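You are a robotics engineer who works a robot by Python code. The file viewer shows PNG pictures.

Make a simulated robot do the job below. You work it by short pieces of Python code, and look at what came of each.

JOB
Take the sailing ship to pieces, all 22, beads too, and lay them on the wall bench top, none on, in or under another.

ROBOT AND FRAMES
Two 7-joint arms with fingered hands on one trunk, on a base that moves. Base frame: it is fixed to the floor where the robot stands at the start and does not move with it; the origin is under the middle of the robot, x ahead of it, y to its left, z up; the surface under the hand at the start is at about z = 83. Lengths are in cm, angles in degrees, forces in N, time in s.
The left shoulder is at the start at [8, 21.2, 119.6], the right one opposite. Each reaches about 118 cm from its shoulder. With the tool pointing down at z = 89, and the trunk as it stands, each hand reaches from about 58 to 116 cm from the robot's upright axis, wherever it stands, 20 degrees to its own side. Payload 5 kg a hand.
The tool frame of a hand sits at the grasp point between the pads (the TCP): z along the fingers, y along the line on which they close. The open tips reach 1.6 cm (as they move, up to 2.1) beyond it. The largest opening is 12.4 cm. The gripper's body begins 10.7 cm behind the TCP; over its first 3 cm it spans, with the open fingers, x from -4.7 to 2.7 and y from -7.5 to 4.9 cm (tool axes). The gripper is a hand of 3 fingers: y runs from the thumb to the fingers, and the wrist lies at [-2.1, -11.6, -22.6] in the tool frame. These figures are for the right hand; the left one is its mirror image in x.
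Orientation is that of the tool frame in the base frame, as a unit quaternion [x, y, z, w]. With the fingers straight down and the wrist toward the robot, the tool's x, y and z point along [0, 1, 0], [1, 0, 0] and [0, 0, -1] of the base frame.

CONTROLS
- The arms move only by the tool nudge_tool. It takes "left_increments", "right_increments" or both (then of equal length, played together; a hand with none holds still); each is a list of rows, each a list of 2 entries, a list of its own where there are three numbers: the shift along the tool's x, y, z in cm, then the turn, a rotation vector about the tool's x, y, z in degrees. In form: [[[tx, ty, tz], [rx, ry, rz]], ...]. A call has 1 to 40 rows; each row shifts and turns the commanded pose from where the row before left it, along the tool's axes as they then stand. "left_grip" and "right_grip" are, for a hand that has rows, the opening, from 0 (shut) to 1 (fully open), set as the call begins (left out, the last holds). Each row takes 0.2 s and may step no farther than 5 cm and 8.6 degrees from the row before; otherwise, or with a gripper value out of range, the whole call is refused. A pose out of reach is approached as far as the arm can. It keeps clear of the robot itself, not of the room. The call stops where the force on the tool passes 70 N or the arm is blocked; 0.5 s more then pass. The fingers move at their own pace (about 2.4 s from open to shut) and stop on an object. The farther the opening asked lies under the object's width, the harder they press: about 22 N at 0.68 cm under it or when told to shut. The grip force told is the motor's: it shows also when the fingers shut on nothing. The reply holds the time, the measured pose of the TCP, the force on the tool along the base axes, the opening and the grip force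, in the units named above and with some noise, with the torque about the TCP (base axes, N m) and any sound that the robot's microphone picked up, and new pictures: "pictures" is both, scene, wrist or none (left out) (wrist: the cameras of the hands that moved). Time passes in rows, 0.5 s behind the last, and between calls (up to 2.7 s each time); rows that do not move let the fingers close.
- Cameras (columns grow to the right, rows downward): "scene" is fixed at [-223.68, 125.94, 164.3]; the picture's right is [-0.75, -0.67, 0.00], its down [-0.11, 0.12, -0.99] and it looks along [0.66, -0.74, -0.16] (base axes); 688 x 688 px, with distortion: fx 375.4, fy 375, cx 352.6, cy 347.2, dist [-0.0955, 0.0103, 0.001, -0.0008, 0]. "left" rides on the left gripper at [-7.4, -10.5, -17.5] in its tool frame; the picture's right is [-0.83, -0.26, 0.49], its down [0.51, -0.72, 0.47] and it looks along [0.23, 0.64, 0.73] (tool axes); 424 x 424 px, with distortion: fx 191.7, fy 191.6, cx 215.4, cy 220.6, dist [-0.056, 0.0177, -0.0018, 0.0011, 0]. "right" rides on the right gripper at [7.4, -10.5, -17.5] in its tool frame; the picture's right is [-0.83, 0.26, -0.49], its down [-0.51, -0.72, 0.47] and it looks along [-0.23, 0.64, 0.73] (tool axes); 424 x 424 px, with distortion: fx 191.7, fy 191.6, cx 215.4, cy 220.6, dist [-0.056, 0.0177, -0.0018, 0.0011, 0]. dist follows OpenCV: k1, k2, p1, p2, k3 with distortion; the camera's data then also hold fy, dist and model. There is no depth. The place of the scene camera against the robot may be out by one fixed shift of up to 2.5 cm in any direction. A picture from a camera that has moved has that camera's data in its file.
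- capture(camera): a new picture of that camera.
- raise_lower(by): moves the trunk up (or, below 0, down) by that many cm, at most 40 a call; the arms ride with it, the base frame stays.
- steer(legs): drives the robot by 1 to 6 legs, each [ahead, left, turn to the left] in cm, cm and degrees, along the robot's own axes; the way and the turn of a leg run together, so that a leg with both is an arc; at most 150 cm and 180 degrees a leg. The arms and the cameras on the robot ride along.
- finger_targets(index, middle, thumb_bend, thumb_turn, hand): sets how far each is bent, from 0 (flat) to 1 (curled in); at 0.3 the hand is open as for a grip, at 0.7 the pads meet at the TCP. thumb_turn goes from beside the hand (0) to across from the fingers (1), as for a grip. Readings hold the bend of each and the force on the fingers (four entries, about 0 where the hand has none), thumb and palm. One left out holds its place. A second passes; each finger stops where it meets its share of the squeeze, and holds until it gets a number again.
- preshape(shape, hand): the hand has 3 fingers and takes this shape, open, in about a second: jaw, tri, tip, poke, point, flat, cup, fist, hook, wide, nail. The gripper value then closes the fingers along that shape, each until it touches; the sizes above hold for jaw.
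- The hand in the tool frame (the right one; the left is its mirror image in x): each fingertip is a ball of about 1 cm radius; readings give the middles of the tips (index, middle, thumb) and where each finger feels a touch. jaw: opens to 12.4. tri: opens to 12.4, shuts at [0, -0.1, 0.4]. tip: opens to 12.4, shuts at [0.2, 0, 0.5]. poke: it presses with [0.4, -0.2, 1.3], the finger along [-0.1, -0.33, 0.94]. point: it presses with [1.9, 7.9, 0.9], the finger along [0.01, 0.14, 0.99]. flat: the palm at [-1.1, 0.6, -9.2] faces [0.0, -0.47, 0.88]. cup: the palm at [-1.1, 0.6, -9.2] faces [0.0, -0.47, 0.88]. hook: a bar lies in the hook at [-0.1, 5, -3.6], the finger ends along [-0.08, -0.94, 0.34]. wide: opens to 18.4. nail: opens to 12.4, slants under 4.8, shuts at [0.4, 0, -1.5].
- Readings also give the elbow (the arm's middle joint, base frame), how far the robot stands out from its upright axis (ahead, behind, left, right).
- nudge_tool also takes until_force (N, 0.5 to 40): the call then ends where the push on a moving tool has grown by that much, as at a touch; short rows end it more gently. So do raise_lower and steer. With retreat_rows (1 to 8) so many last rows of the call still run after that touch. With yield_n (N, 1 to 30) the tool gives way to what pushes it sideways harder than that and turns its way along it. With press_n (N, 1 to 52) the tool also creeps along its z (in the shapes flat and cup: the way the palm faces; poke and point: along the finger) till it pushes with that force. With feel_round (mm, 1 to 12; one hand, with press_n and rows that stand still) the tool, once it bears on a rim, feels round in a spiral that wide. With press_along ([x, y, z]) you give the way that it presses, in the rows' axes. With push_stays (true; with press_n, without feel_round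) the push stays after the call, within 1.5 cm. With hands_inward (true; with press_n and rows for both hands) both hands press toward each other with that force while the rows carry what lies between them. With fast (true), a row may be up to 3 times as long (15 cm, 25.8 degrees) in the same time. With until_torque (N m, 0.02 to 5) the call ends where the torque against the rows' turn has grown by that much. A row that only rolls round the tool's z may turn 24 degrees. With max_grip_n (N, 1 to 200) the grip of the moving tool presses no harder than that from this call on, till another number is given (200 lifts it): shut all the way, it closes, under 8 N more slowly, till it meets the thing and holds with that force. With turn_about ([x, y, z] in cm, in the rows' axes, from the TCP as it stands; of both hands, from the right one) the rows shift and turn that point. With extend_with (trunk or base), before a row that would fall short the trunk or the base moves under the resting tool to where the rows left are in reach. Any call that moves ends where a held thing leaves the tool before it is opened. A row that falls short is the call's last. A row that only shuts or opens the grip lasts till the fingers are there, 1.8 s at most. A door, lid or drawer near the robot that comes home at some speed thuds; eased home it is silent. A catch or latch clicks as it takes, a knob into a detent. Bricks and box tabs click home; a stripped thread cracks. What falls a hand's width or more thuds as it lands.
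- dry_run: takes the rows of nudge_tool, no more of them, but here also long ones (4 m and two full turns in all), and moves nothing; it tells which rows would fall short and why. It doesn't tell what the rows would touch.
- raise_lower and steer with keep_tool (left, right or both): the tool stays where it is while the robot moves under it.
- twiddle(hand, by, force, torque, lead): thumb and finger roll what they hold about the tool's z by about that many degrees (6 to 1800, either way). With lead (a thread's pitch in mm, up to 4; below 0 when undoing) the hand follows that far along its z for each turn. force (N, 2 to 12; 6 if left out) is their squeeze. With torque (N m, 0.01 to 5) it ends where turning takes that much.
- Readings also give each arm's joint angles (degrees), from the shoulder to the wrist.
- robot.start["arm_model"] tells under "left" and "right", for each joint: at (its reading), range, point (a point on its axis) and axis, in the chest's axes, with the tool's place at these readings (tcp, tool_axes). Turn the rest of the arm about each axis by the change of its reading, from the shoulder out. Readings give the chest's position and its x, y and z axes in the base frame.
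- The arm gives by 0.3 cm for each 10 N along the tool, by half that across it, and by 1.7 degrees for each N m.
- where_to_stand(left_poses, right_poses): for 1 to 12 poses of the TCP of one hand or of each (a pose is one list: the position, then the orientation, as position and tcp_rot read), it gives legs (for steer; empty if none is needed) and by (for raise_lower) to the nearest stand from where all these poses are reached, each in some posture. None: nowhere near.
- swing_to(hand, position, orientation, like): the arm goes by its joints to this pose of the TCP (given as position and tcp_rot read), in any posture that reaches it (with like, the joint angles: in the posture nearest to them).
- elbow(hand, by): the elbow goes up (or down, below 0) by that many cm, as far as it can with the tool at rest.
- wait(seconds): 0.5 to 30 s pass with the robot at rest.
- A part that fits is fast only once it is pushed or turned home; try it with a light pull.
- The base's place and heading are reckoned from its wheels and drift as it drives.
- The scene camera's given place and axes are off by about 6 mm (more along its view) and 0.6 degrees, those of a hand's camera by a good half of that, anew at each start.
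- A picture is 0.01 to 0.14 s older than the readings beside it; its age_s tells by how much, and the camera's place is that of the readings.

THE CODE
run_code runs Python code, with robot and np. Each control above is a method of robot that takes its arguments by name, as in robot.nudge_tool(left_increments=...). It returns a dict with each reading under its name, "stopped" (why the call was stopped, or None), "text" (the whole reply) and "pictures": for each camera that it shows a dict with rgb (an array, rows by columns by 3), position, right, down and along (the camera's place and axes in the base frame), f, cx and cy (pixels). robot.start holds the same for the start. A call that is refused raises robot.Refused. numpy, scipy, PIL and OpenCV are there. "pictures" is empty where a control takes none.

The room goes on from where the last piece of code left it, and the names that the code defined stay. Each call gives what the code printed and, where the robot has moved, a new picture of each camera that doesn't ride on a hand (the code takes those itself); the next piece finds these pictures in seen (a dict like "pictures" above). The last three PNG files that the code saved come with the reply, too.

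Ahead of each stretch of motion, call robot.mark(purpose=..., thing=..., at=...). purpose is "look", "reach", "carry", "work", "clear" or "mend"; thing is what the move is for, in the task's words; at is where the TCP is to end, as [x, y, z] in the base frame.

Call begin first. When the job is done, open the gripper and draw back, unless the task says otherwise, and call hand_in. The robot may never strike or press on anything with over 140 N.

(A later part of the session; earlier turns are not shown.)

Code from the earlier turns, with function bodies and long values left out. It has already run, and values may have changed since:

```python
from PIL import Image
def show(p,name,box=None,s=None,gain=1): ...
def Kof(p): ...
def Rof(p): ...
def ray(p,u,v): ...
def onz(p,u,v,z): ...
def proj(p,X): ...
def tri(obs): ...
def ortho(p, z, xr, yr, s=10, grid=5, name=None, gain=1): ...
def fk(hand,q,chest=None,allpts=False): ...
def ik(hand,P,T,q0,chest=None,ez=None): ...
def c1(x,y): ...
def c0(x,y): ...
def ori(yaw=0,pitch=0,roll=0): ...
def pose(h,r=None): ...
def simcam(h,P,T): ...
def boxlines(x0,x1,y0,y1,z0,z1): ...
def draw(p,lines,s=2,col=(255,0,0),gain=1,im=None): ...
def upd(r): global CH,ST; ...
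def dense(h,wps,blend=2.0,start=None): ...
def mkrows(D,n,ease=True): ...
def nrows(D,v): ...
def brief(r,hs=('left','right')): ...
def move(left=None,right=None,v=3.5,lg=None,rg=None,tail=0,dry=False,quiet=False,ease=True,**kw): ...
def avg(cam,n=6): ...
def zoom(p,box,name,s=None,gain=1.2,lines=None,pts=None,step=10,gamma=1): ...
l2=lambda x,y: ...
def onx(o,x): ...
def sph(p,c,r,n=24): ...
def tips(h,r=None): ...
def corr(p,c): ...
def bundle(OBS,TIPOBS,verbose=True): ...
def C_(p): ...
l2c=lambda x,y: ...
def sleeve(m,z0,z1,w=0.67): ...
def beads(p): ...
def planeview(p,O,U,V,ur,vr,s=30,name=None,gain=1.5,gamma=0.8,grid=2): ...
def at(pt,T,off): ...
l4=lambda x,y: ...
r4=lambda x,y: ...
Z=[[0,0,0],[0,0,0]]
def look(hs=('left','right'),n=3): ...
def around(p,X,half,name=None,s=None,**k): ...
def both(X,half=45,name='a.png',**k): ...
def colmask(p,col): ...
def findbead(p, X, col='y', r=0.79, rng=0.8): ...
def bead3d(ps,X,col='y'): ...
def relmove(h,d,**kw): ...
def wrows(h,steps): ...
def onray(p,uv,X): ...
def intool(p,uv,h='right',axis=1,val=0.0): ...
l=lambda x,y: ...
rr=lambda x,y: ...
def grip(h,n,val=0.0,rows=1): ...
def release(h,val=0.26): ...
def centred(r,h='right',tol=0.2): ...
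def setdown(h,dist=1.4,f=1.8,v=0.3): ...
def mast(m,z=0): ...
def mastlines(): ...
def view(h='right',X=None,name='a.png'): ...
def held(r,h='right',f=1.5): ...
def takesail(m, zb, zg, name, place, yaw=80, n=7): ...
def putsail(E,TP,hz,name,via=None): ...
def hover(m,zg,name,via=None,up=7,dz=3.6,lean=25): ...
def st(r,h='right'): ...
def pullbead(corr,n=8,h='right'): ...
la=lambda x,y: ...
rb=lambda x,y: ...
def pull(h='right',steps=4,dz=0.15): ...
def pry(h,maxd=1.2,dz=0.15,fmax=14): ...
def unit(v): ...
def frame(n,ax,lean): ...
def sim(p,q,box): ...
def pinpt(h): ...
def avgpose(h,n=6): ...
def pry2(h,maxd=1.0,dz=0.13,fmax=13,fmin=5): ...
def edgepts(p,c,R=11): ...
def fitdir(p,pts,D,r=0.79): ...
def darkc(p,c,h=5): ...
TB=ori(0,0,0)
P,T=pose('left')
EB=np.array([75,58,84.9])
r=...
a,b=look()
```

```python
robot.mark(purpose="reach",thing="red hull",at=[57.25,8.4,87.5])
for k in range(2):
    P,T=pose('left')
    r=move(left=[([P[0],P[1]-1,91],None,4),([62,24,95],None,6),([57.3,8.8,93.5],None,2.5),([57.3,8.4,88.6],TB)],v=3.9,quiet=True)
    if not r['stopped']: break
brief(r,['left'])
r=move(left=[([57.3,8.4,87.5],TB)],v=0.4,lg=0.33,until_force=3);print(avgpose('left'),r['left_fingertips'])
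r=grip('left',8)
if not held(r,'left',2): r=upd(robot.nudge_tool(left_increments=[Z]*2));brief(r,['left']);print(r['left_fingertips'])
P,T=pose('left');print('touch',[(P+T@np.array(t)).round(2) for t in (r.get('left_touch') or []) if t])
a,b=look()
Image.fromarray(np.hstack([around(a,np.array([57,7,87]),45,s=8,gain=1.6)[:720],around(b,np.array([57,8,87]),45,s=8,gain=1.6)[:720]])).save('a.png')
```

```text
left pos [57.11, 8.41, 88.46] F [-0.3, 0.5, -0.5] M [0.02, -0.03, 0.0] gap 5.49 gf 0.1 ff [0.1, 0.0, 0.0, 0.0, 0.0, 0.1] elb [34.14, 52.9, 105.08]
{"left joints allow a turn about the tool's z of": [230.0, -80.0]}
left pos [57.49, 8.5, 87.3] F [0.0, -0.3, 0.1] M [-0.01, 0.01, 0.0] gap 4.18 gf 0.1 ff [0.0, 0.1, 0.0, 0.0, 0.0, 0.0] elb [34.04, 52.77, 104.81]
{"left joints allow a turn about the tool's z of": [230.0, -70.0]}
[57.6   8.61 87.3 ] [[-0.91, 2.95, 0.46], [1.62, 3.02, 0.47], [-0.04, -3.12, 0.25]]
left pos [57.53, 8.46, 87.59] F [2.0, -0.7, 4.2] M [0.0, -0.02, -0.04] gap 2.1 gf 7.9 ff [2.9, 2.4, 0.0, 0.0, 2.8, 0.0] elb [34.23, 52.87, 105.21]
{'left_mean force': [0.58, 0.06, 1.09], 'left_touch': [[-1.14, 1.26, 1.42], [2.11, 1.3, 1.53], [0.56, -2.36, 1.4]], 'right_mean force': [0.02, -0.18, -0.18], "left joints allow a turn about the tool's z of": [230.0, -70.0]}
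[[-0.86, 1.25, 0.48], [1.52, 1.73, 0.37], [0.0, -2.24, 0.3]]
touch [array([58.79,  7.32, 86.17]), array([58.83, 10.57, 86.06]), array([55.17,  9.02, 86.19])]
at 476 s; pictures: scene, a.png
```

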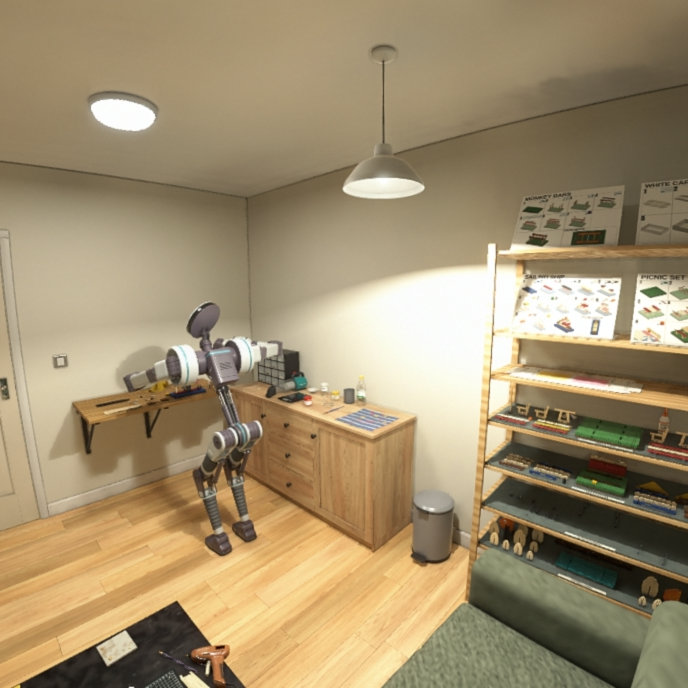

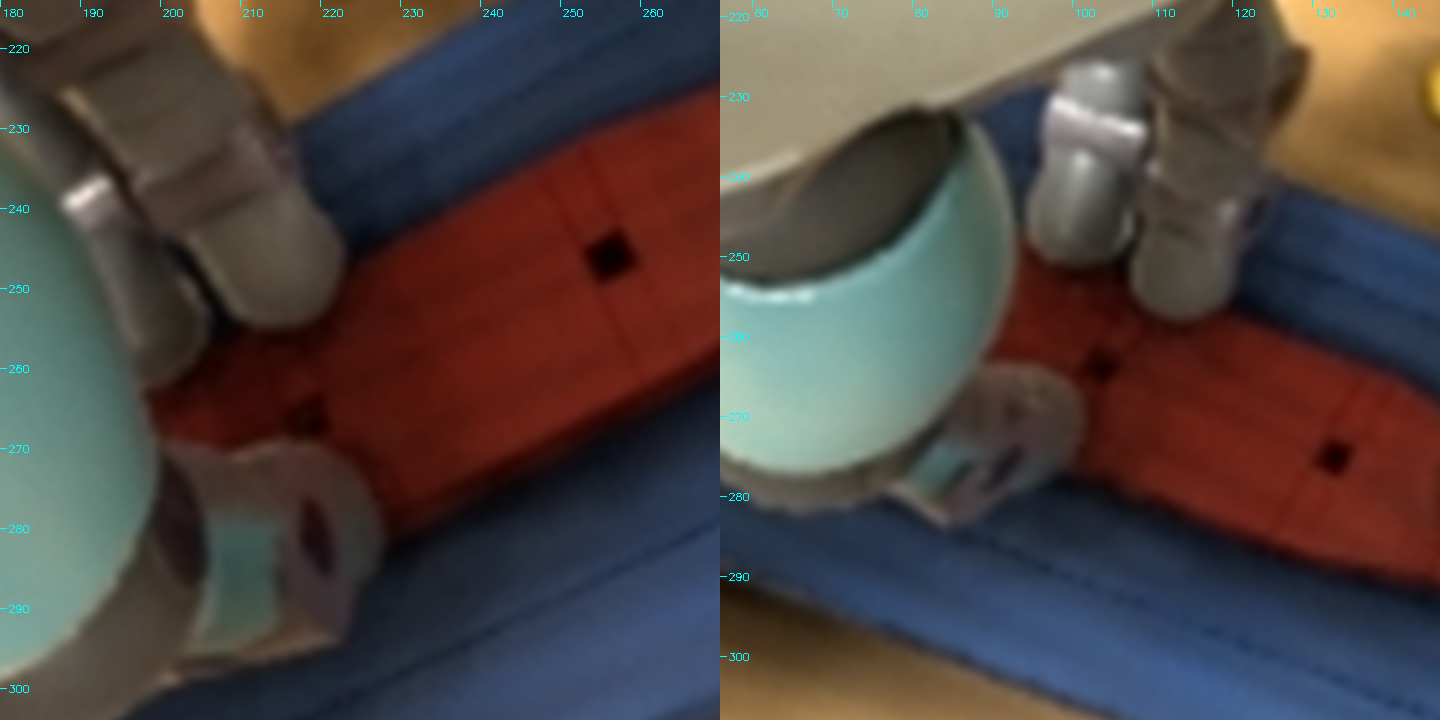

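```python
robot.mark(purpose="carry",thing="red hull",at=[63.5,64,85.4])
P,T=pose('left')
r=move(left=[(P+[0,0,2.2],None)],v=0.6,until_force=8);print(r['left_fingertips'])
a,b=look()
Image.fromarray(np.hstack([around(a,np.array([57,6,88]),80,s=5,gain=1.6)[:720],around(b,np.array([57,8,87]),80,s=5,gain=1.6)[:720]])).save('a.png')
```

```text
left pos [57.46, 8.44, 89.55] F [0.7, 0.0, 0.7] M [0.0, -0.01, 0.03] gap 1.9 gf 8.6 ff [2.0, 2.7, 0.0, 0.0, 4.1, 0.0] elb [34.22, 52.66, 106.0]
{'left_touch': [[-1.37, 1.32, 1.54], [2.14, 1.29, 1.54], [0.64, -2.53, 1.51]], "left joints allow a turn about the tool's z of": [230.0, -110.0]}
[[-0.86, 1.25, 0.48], [1.46, 1.7, 0.55], [0.0, -2.24, 0.3]]
at 477 s; pictures: scene, a.png
```

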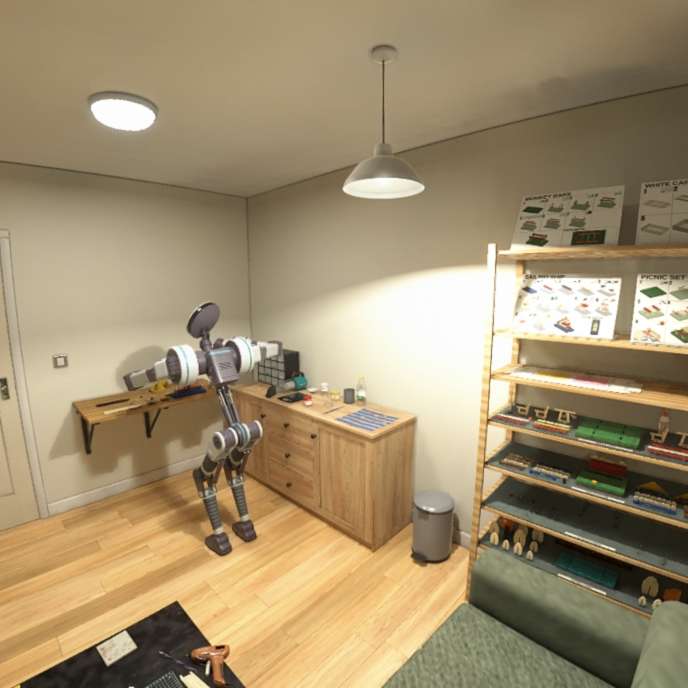

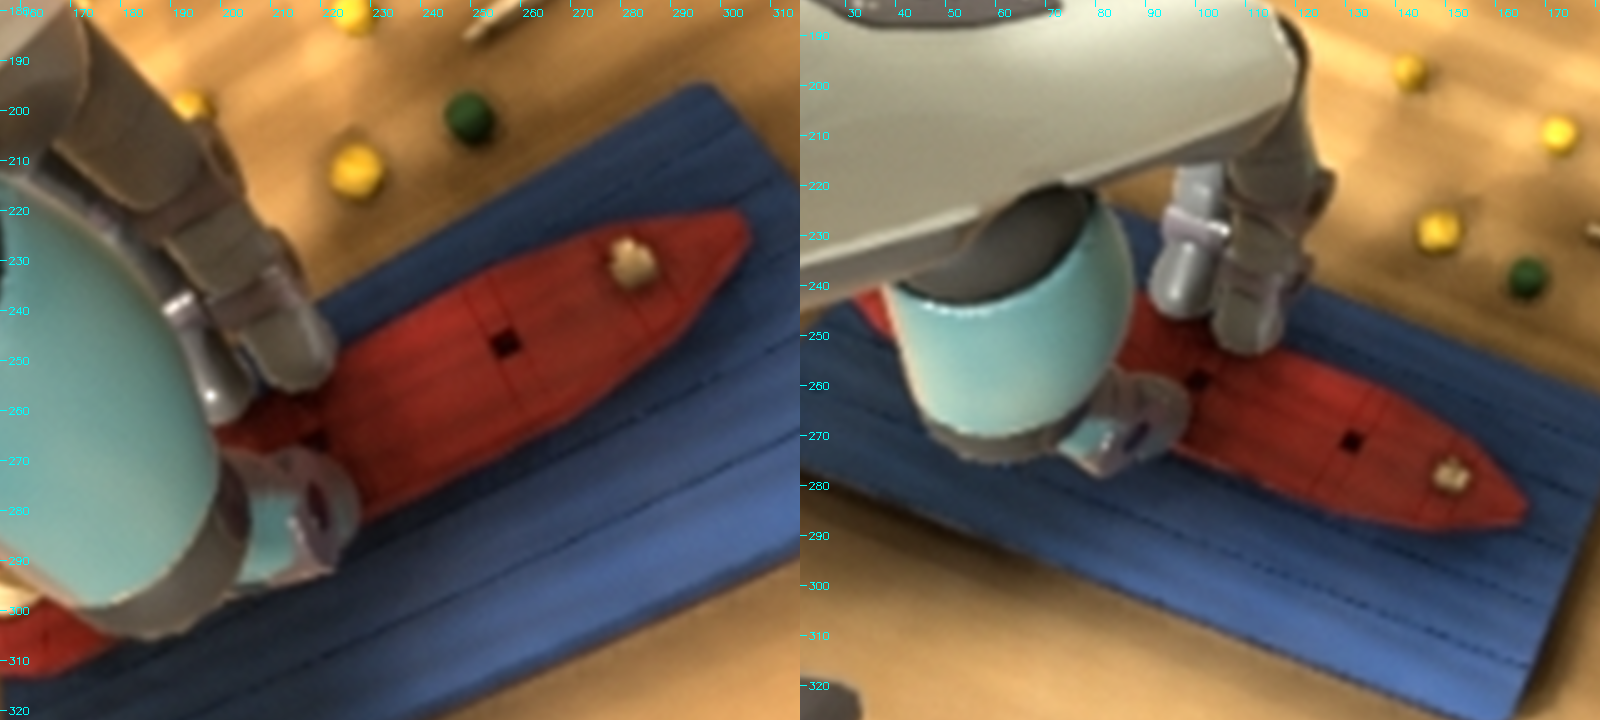

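```python
P,T=pose('left')
r=move(left=[(P+[0,0,4.2],None)],v=0.9,until_force=4,quiet=True);st(r,'left')
EB=np.array([63.5,64,85.3])
if not r['stopped'] and r['left_finger forces'][4]>2:
    r=move(left=[([58,31,93.8],None,4),([59.5,57,89.5],None,5),(EB+[0,0,2.5],None,1.2),(EB+[0,0,0.4],None)],v=3.8,quiet=True);st(r,'left')
    if r['left_finger forces'][4]>2:
        r=setdown('left',0.8,f=2.2,v=0.27)
        robot.mark(purpose="clear",thing="red hull",at=list(map(float,EB+[0,0,6])))
        r=upd(robot.nudge_tool(left_increments=[Z]*2,left_grip=0.42));print(r['left_fingertips'],r.get('heard'))
a,b=look()
ortho(a,83.35,(42,90),(22,86),s=16,grid=5,gain=1.3,name='b.png')
zoom(b,(0,170,220,350),'a.png',s=6,gain=1.6,step=20);print('saved')
```

```text
z 93.84 F [0.0, -1.2, -0.8] ff 1.9 4.5 touch [[-1.46, 1.18, 1.52], [2.17, 1.26, 1.58], [0.71, -2.54, 1.52]] tips [-0.86, 1.25, 0.48] [0.0, -2.24, 0.3] None None
  z 85.55 F [0.6, -0.6, -0.2] ff 1.7 4.0 touch [[-1.43, 1.38, 1.5], [2.14, 1.36, 1.49], [0.69, -2.51, 1.52]] tips [-0.86, 1.25, 0.48] [0.0, -2.24, 0.3] None None
STOPPED: stopped in row 3 (left hand): the force on the tool changed by as much as was asked; the commanded pose now lies on the row's line, as far along as the tool got
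left pos [63.43, 64.03, 85.41] F [0.4, -0.6, 0.2] M [0.02, -0.01, -0.01] gap 1.86 gf 8.1 ff [2.0, 2.7, 0.1, 0.0, 4.5, 0.0] elb [10.89, 83.41, 110.45]
{'left_touch': [[-1.35, 1.24, 1.58], [2.1, 1.29, 1.47], [0.6, -2.58, 1.53]], "left joints allow a turn about the tool's z of": [180.0, -150.0], 'stopped in row 3 (left hand)': "the force on the tool changed by as much as was asked; the commanded pose now lies on the row's line, as far along as the tool got"}
[[-0.89, 3.63, 0.51], [1.48, 3.65, 0.57], [0.09, -3.74, 0.36]] None
saved
at 486 s; pictures: scene, b.png, a.png
```

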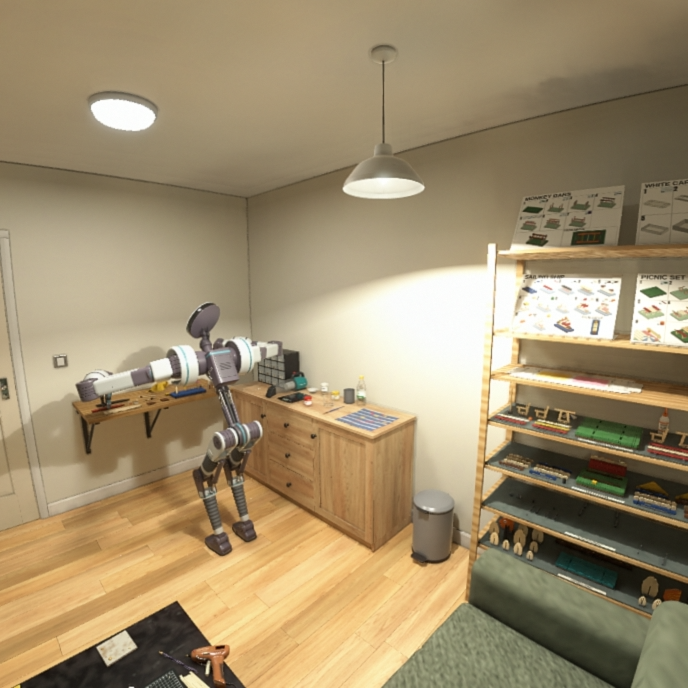

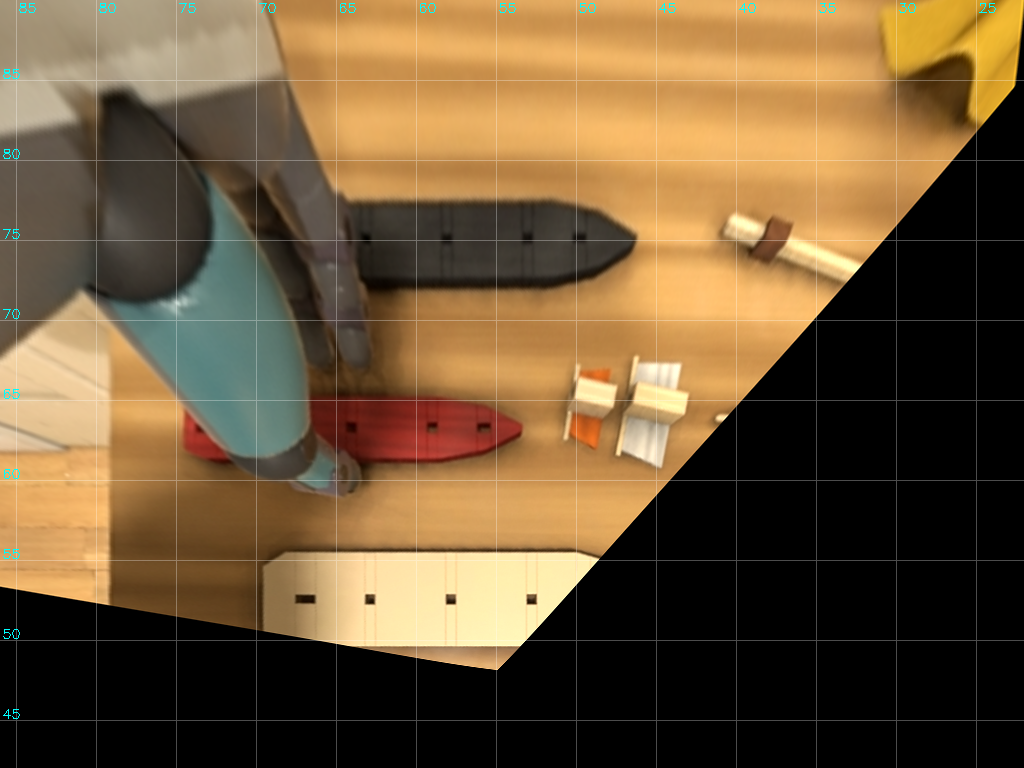

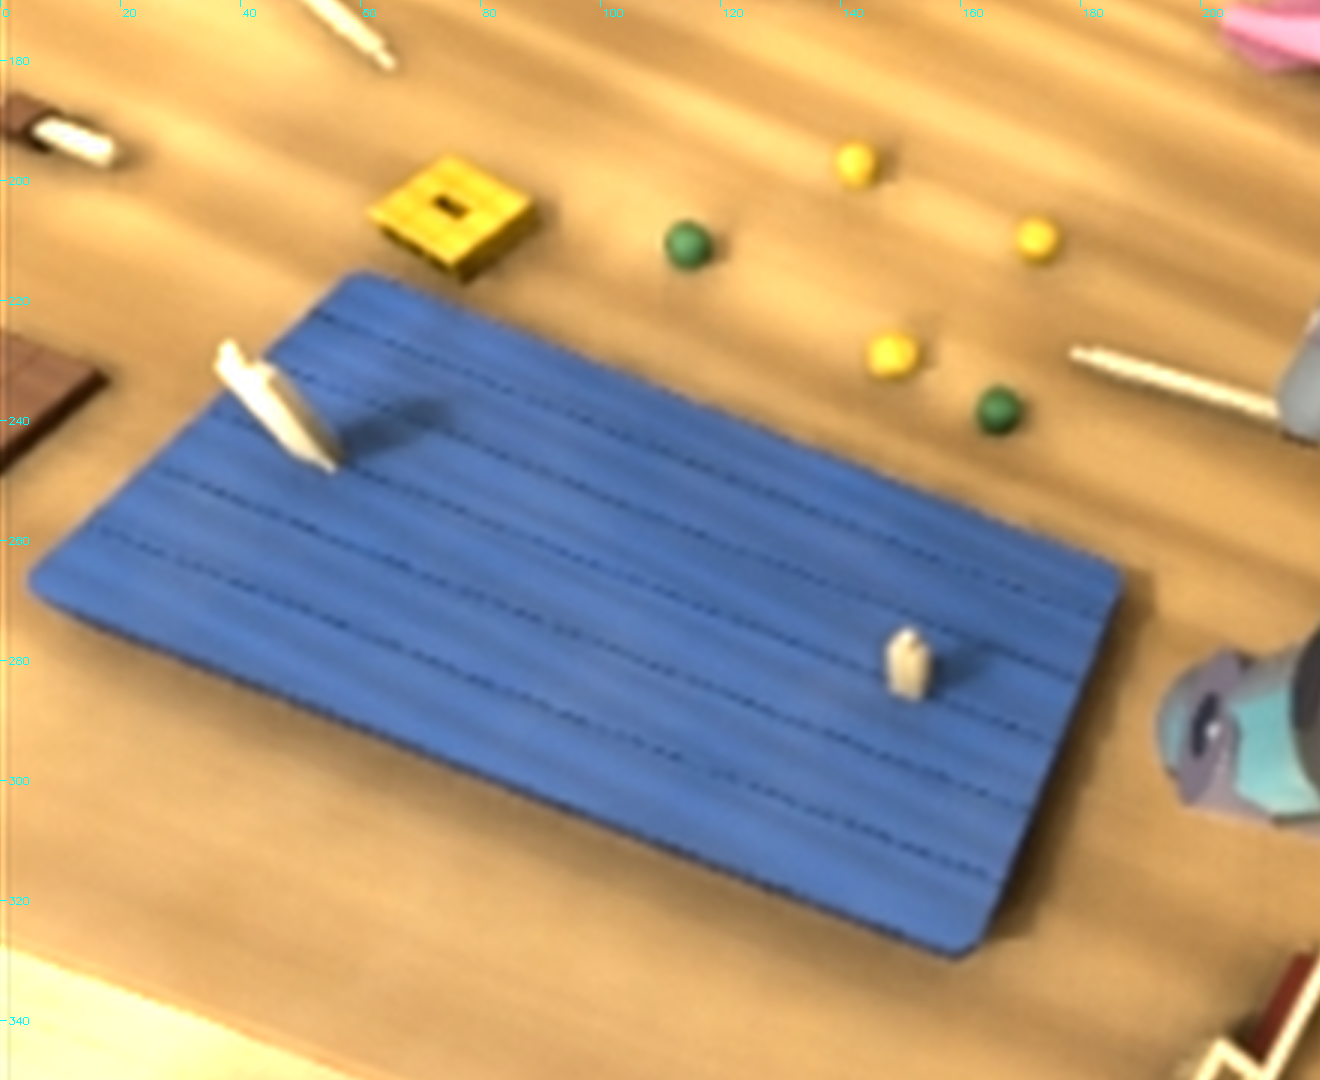

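```python
robot.mark(purpose="clear",thing="all pieces of the sailing ship",at=[46,46,104])
for k in range(2):
    P,T=pose('left')
    r=move(left=[([P[0],P[1],93],None,4),([46,46,104],TB)],right=[([45,-6,105],ori(0,0,10))],v=3.4,quiet=True,rg=1.0,lg=0.6)
    if not r['stopped']: break
brief(r)
a,b=look(n=5)
Image.fromarray(np.hstack([zoom(a,(0,0,424,424),None,s=2,step=50,gain=1.2),zoom(b,(0,0,424,424),None,s=2,step=50,gain=1.2)])).save('a.png')
Image.fromarray(np.hstack([ortho(a,83.6,(42,102),(22,84),s=14,grid=5,gain=1.2),ortho(b,83.6,(42,102),(-28,28),s=14,grid=5,gain=1.2)])).save('b.png')
around(b,np.array([52,3,84.5]),45,'c.png',s=10,gain=1.6);print('saved')
```

```text
left pos [46.16, 45.8, 103.92] F [-1.4, 0.1, 1.1] M [0.0, -0.01, 0.02] gap 7.37 gf 0.0 ff [0.0, 0.0, 0.0, 0.0, 0.0, 0.1] elb [11.24, 84.24, 115.74]
right pos [45.02, -6.08, 105.03] F [0.6, 0.2, 0.4] M [-0.02, -0.02, -0.02] gap 11.52 gf 0.1 ff [0.0, 0.0, 0.0, 0.0, 0.1, 0.0] elb [5.72, -46.0, 119.97]
{"left joints allow a turn about the tool's z of": [230.0, -110.0], "right joints allow a turn about the tool's z of": [110.0, -220.0]}
saved
at 492 s; pictures: scene, a.png, b.png, c.png
```

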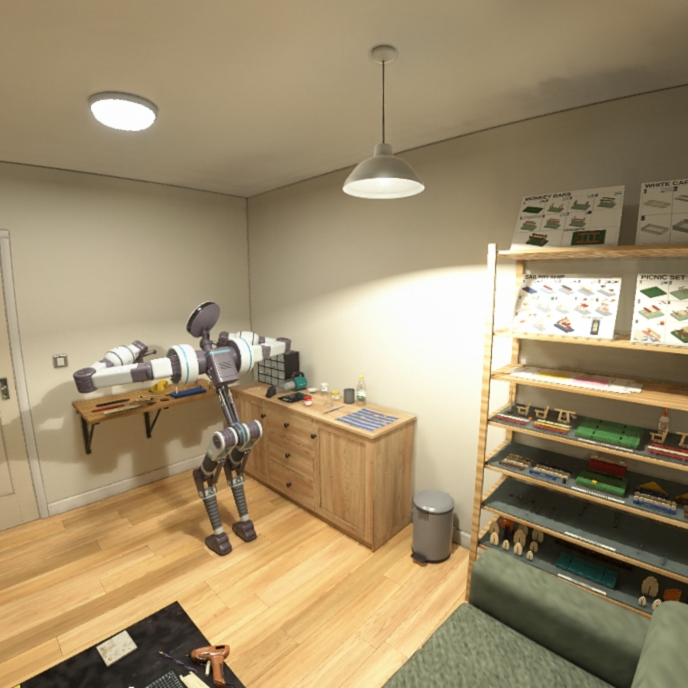

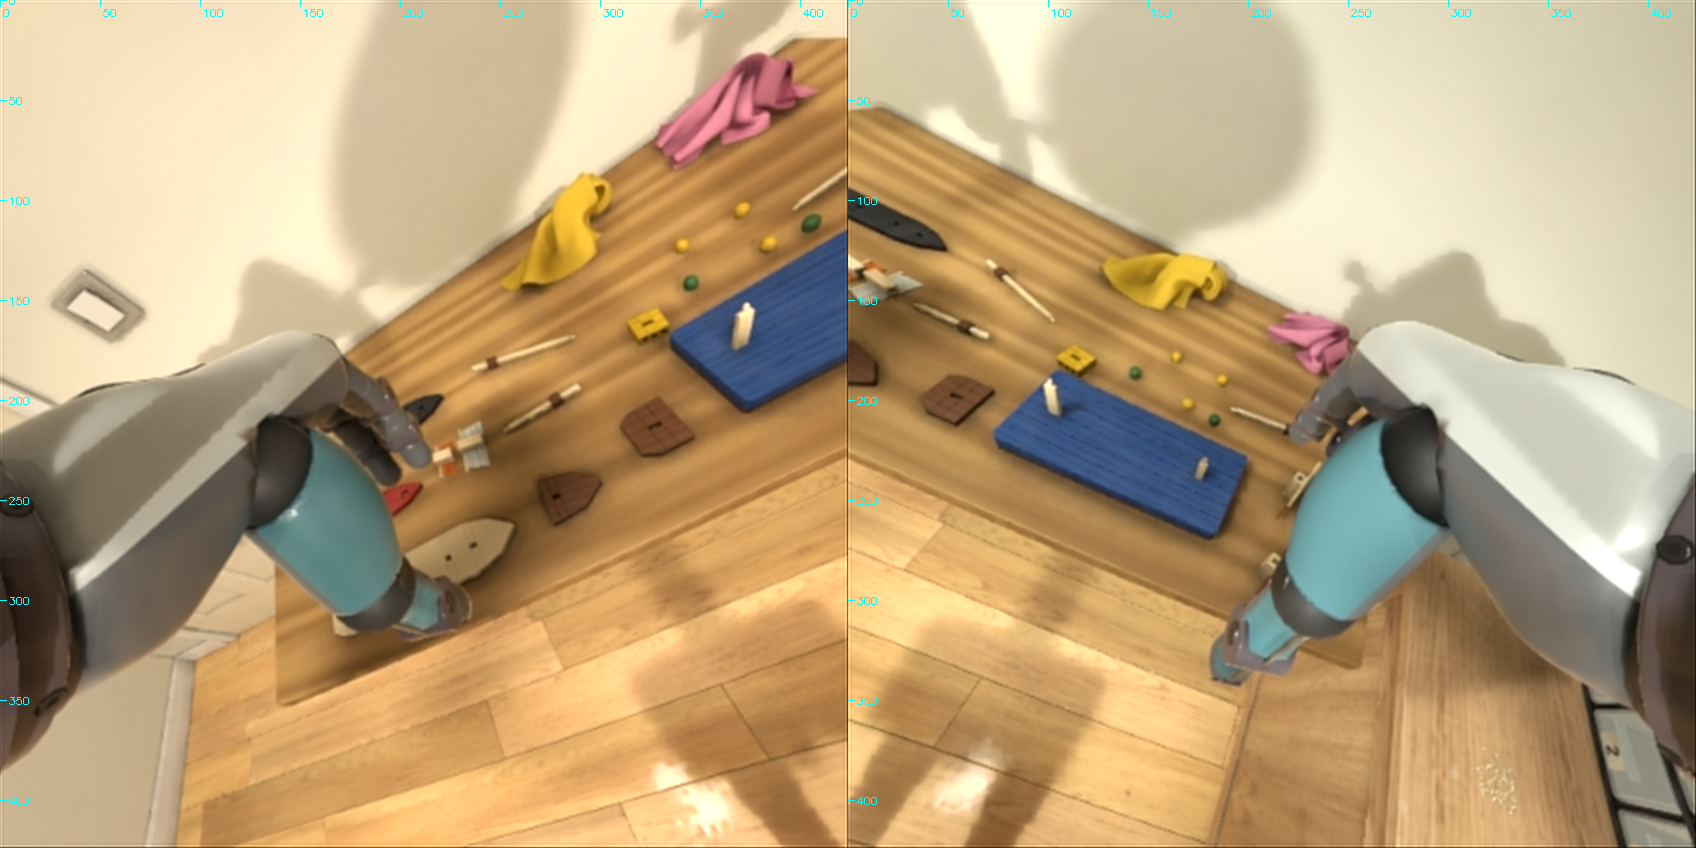

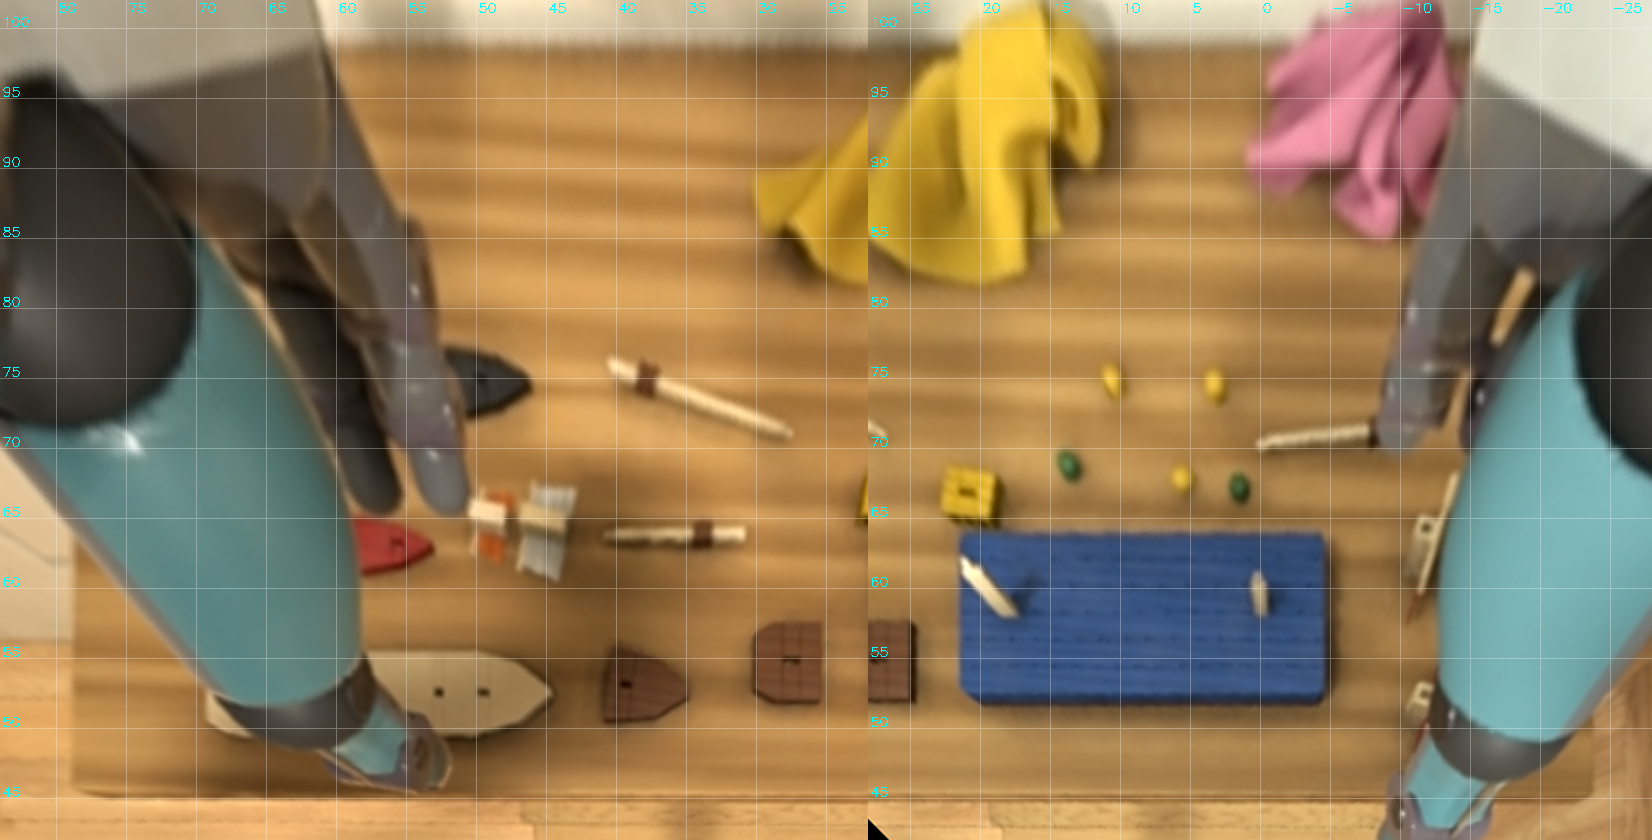

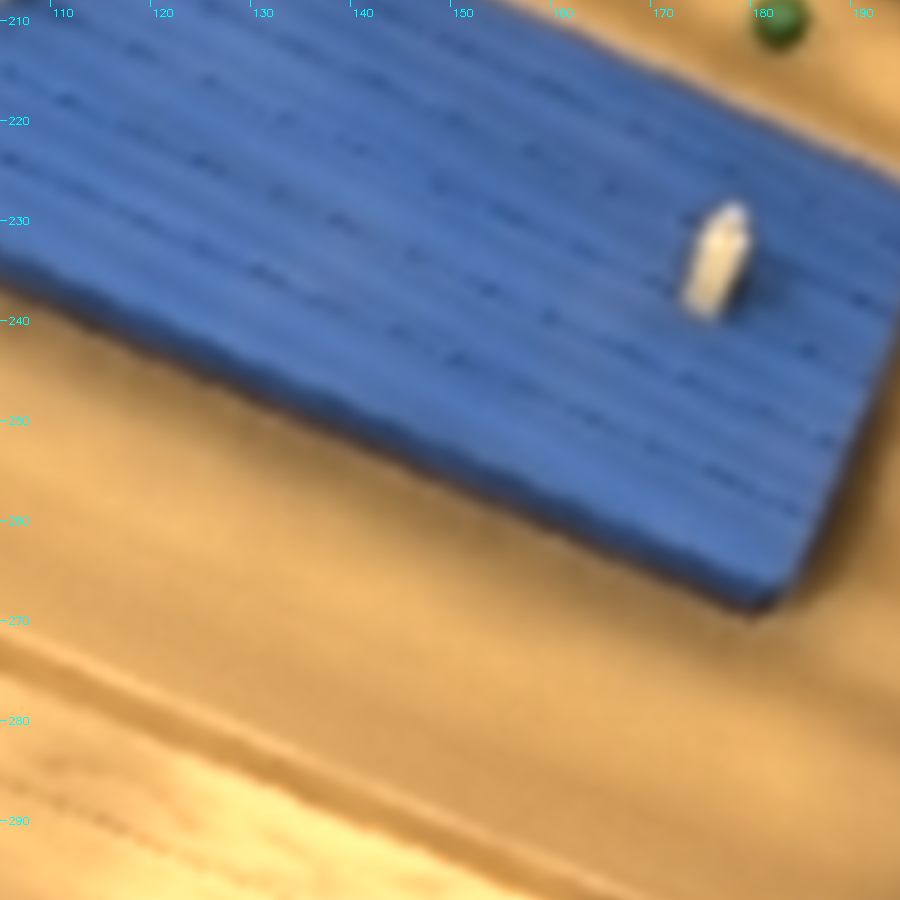

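```python
s=avg('scene',8)
pts=np.array([[51,-18,84.5],[61,-18,85],[72,-16.5,85],[51,-11,85.3],[61.5,-11,85.3]])
i1=around(s,np.array([60,-5,85]),30,s=13,gain=1.3,pts=pts)
i2=around(a,np.array([55,20,84.5]),39,s=10,gain=1.7)
Image.fromarray(np.hstack([i1[:780],i2[:780]])).save('e.png')
zoom(s,(510,268,630,345),'f.png',s=12,gain=0.95)
zoom(b,(190,170,290,340),'g.png',s=5,gain=1.4,pts=pts);print('saved')
```

```text
saved
at 496 s; pictures: e.png, f.png, g.png
```

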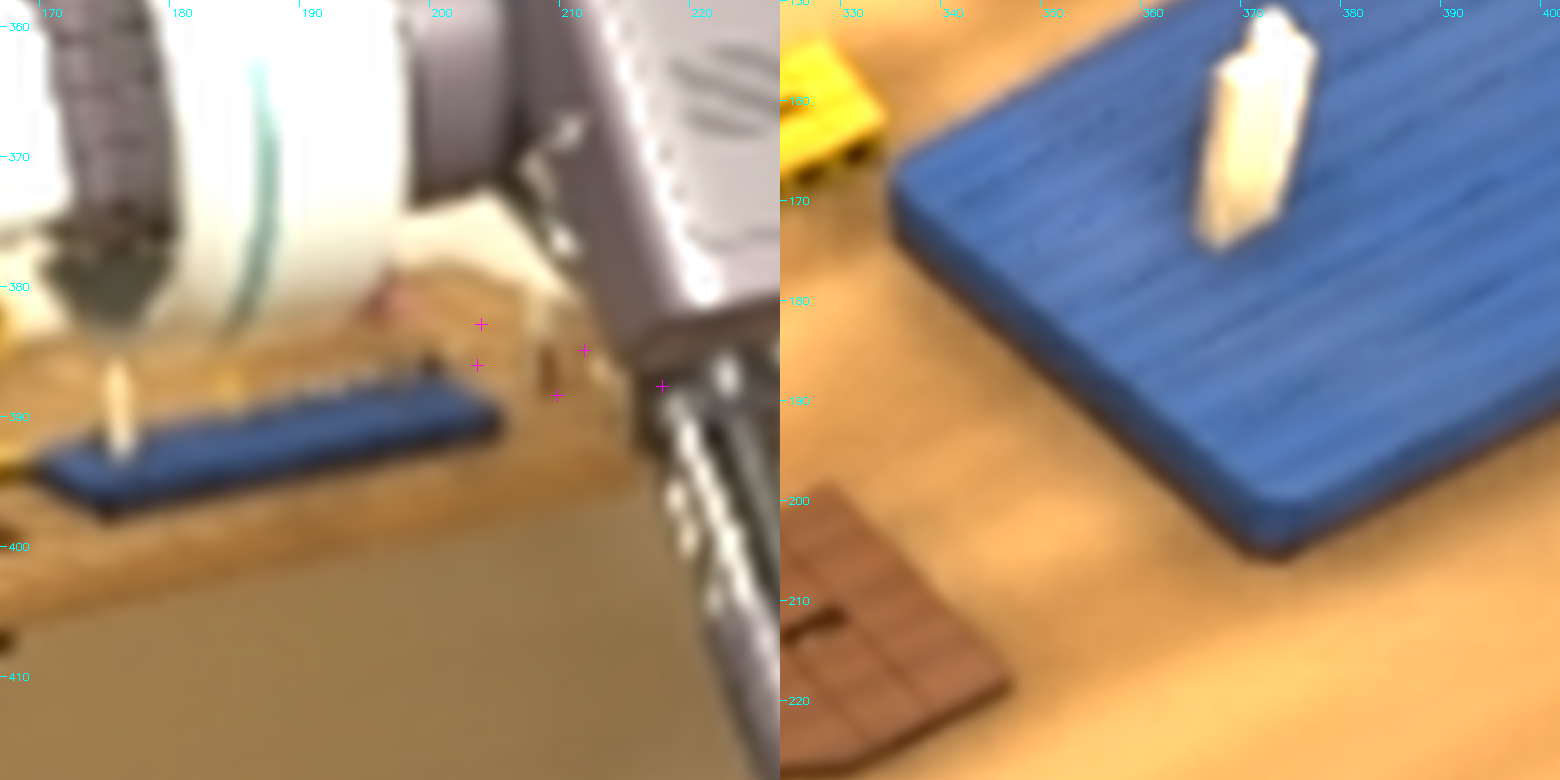

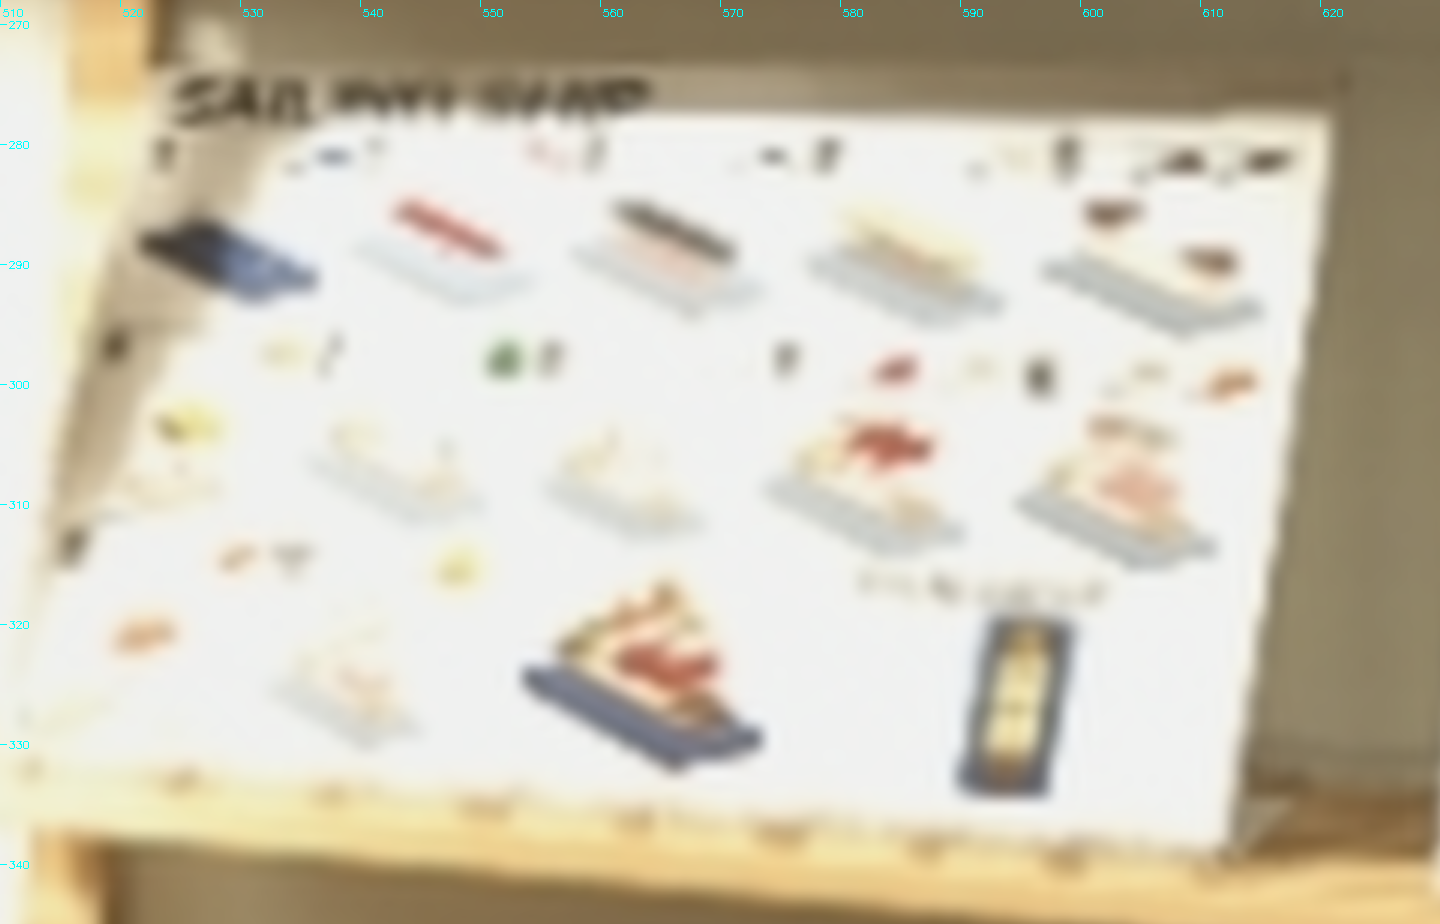

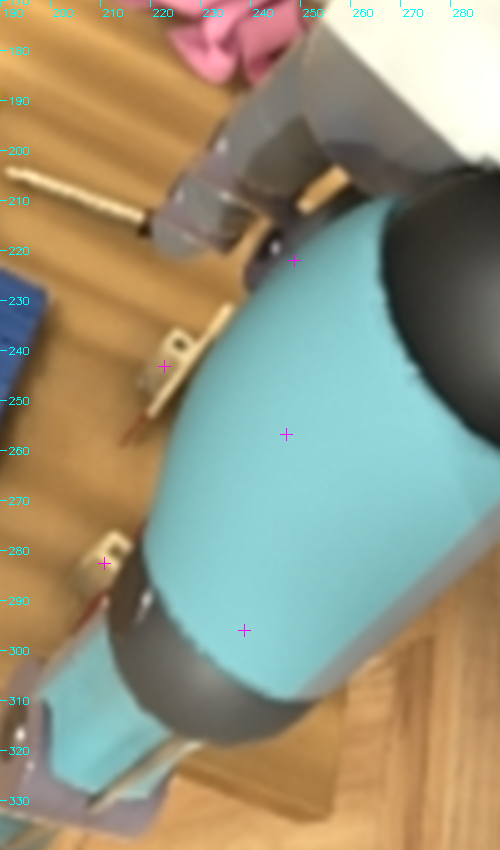

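Request:
hand_in()

```text
Handed in.
```

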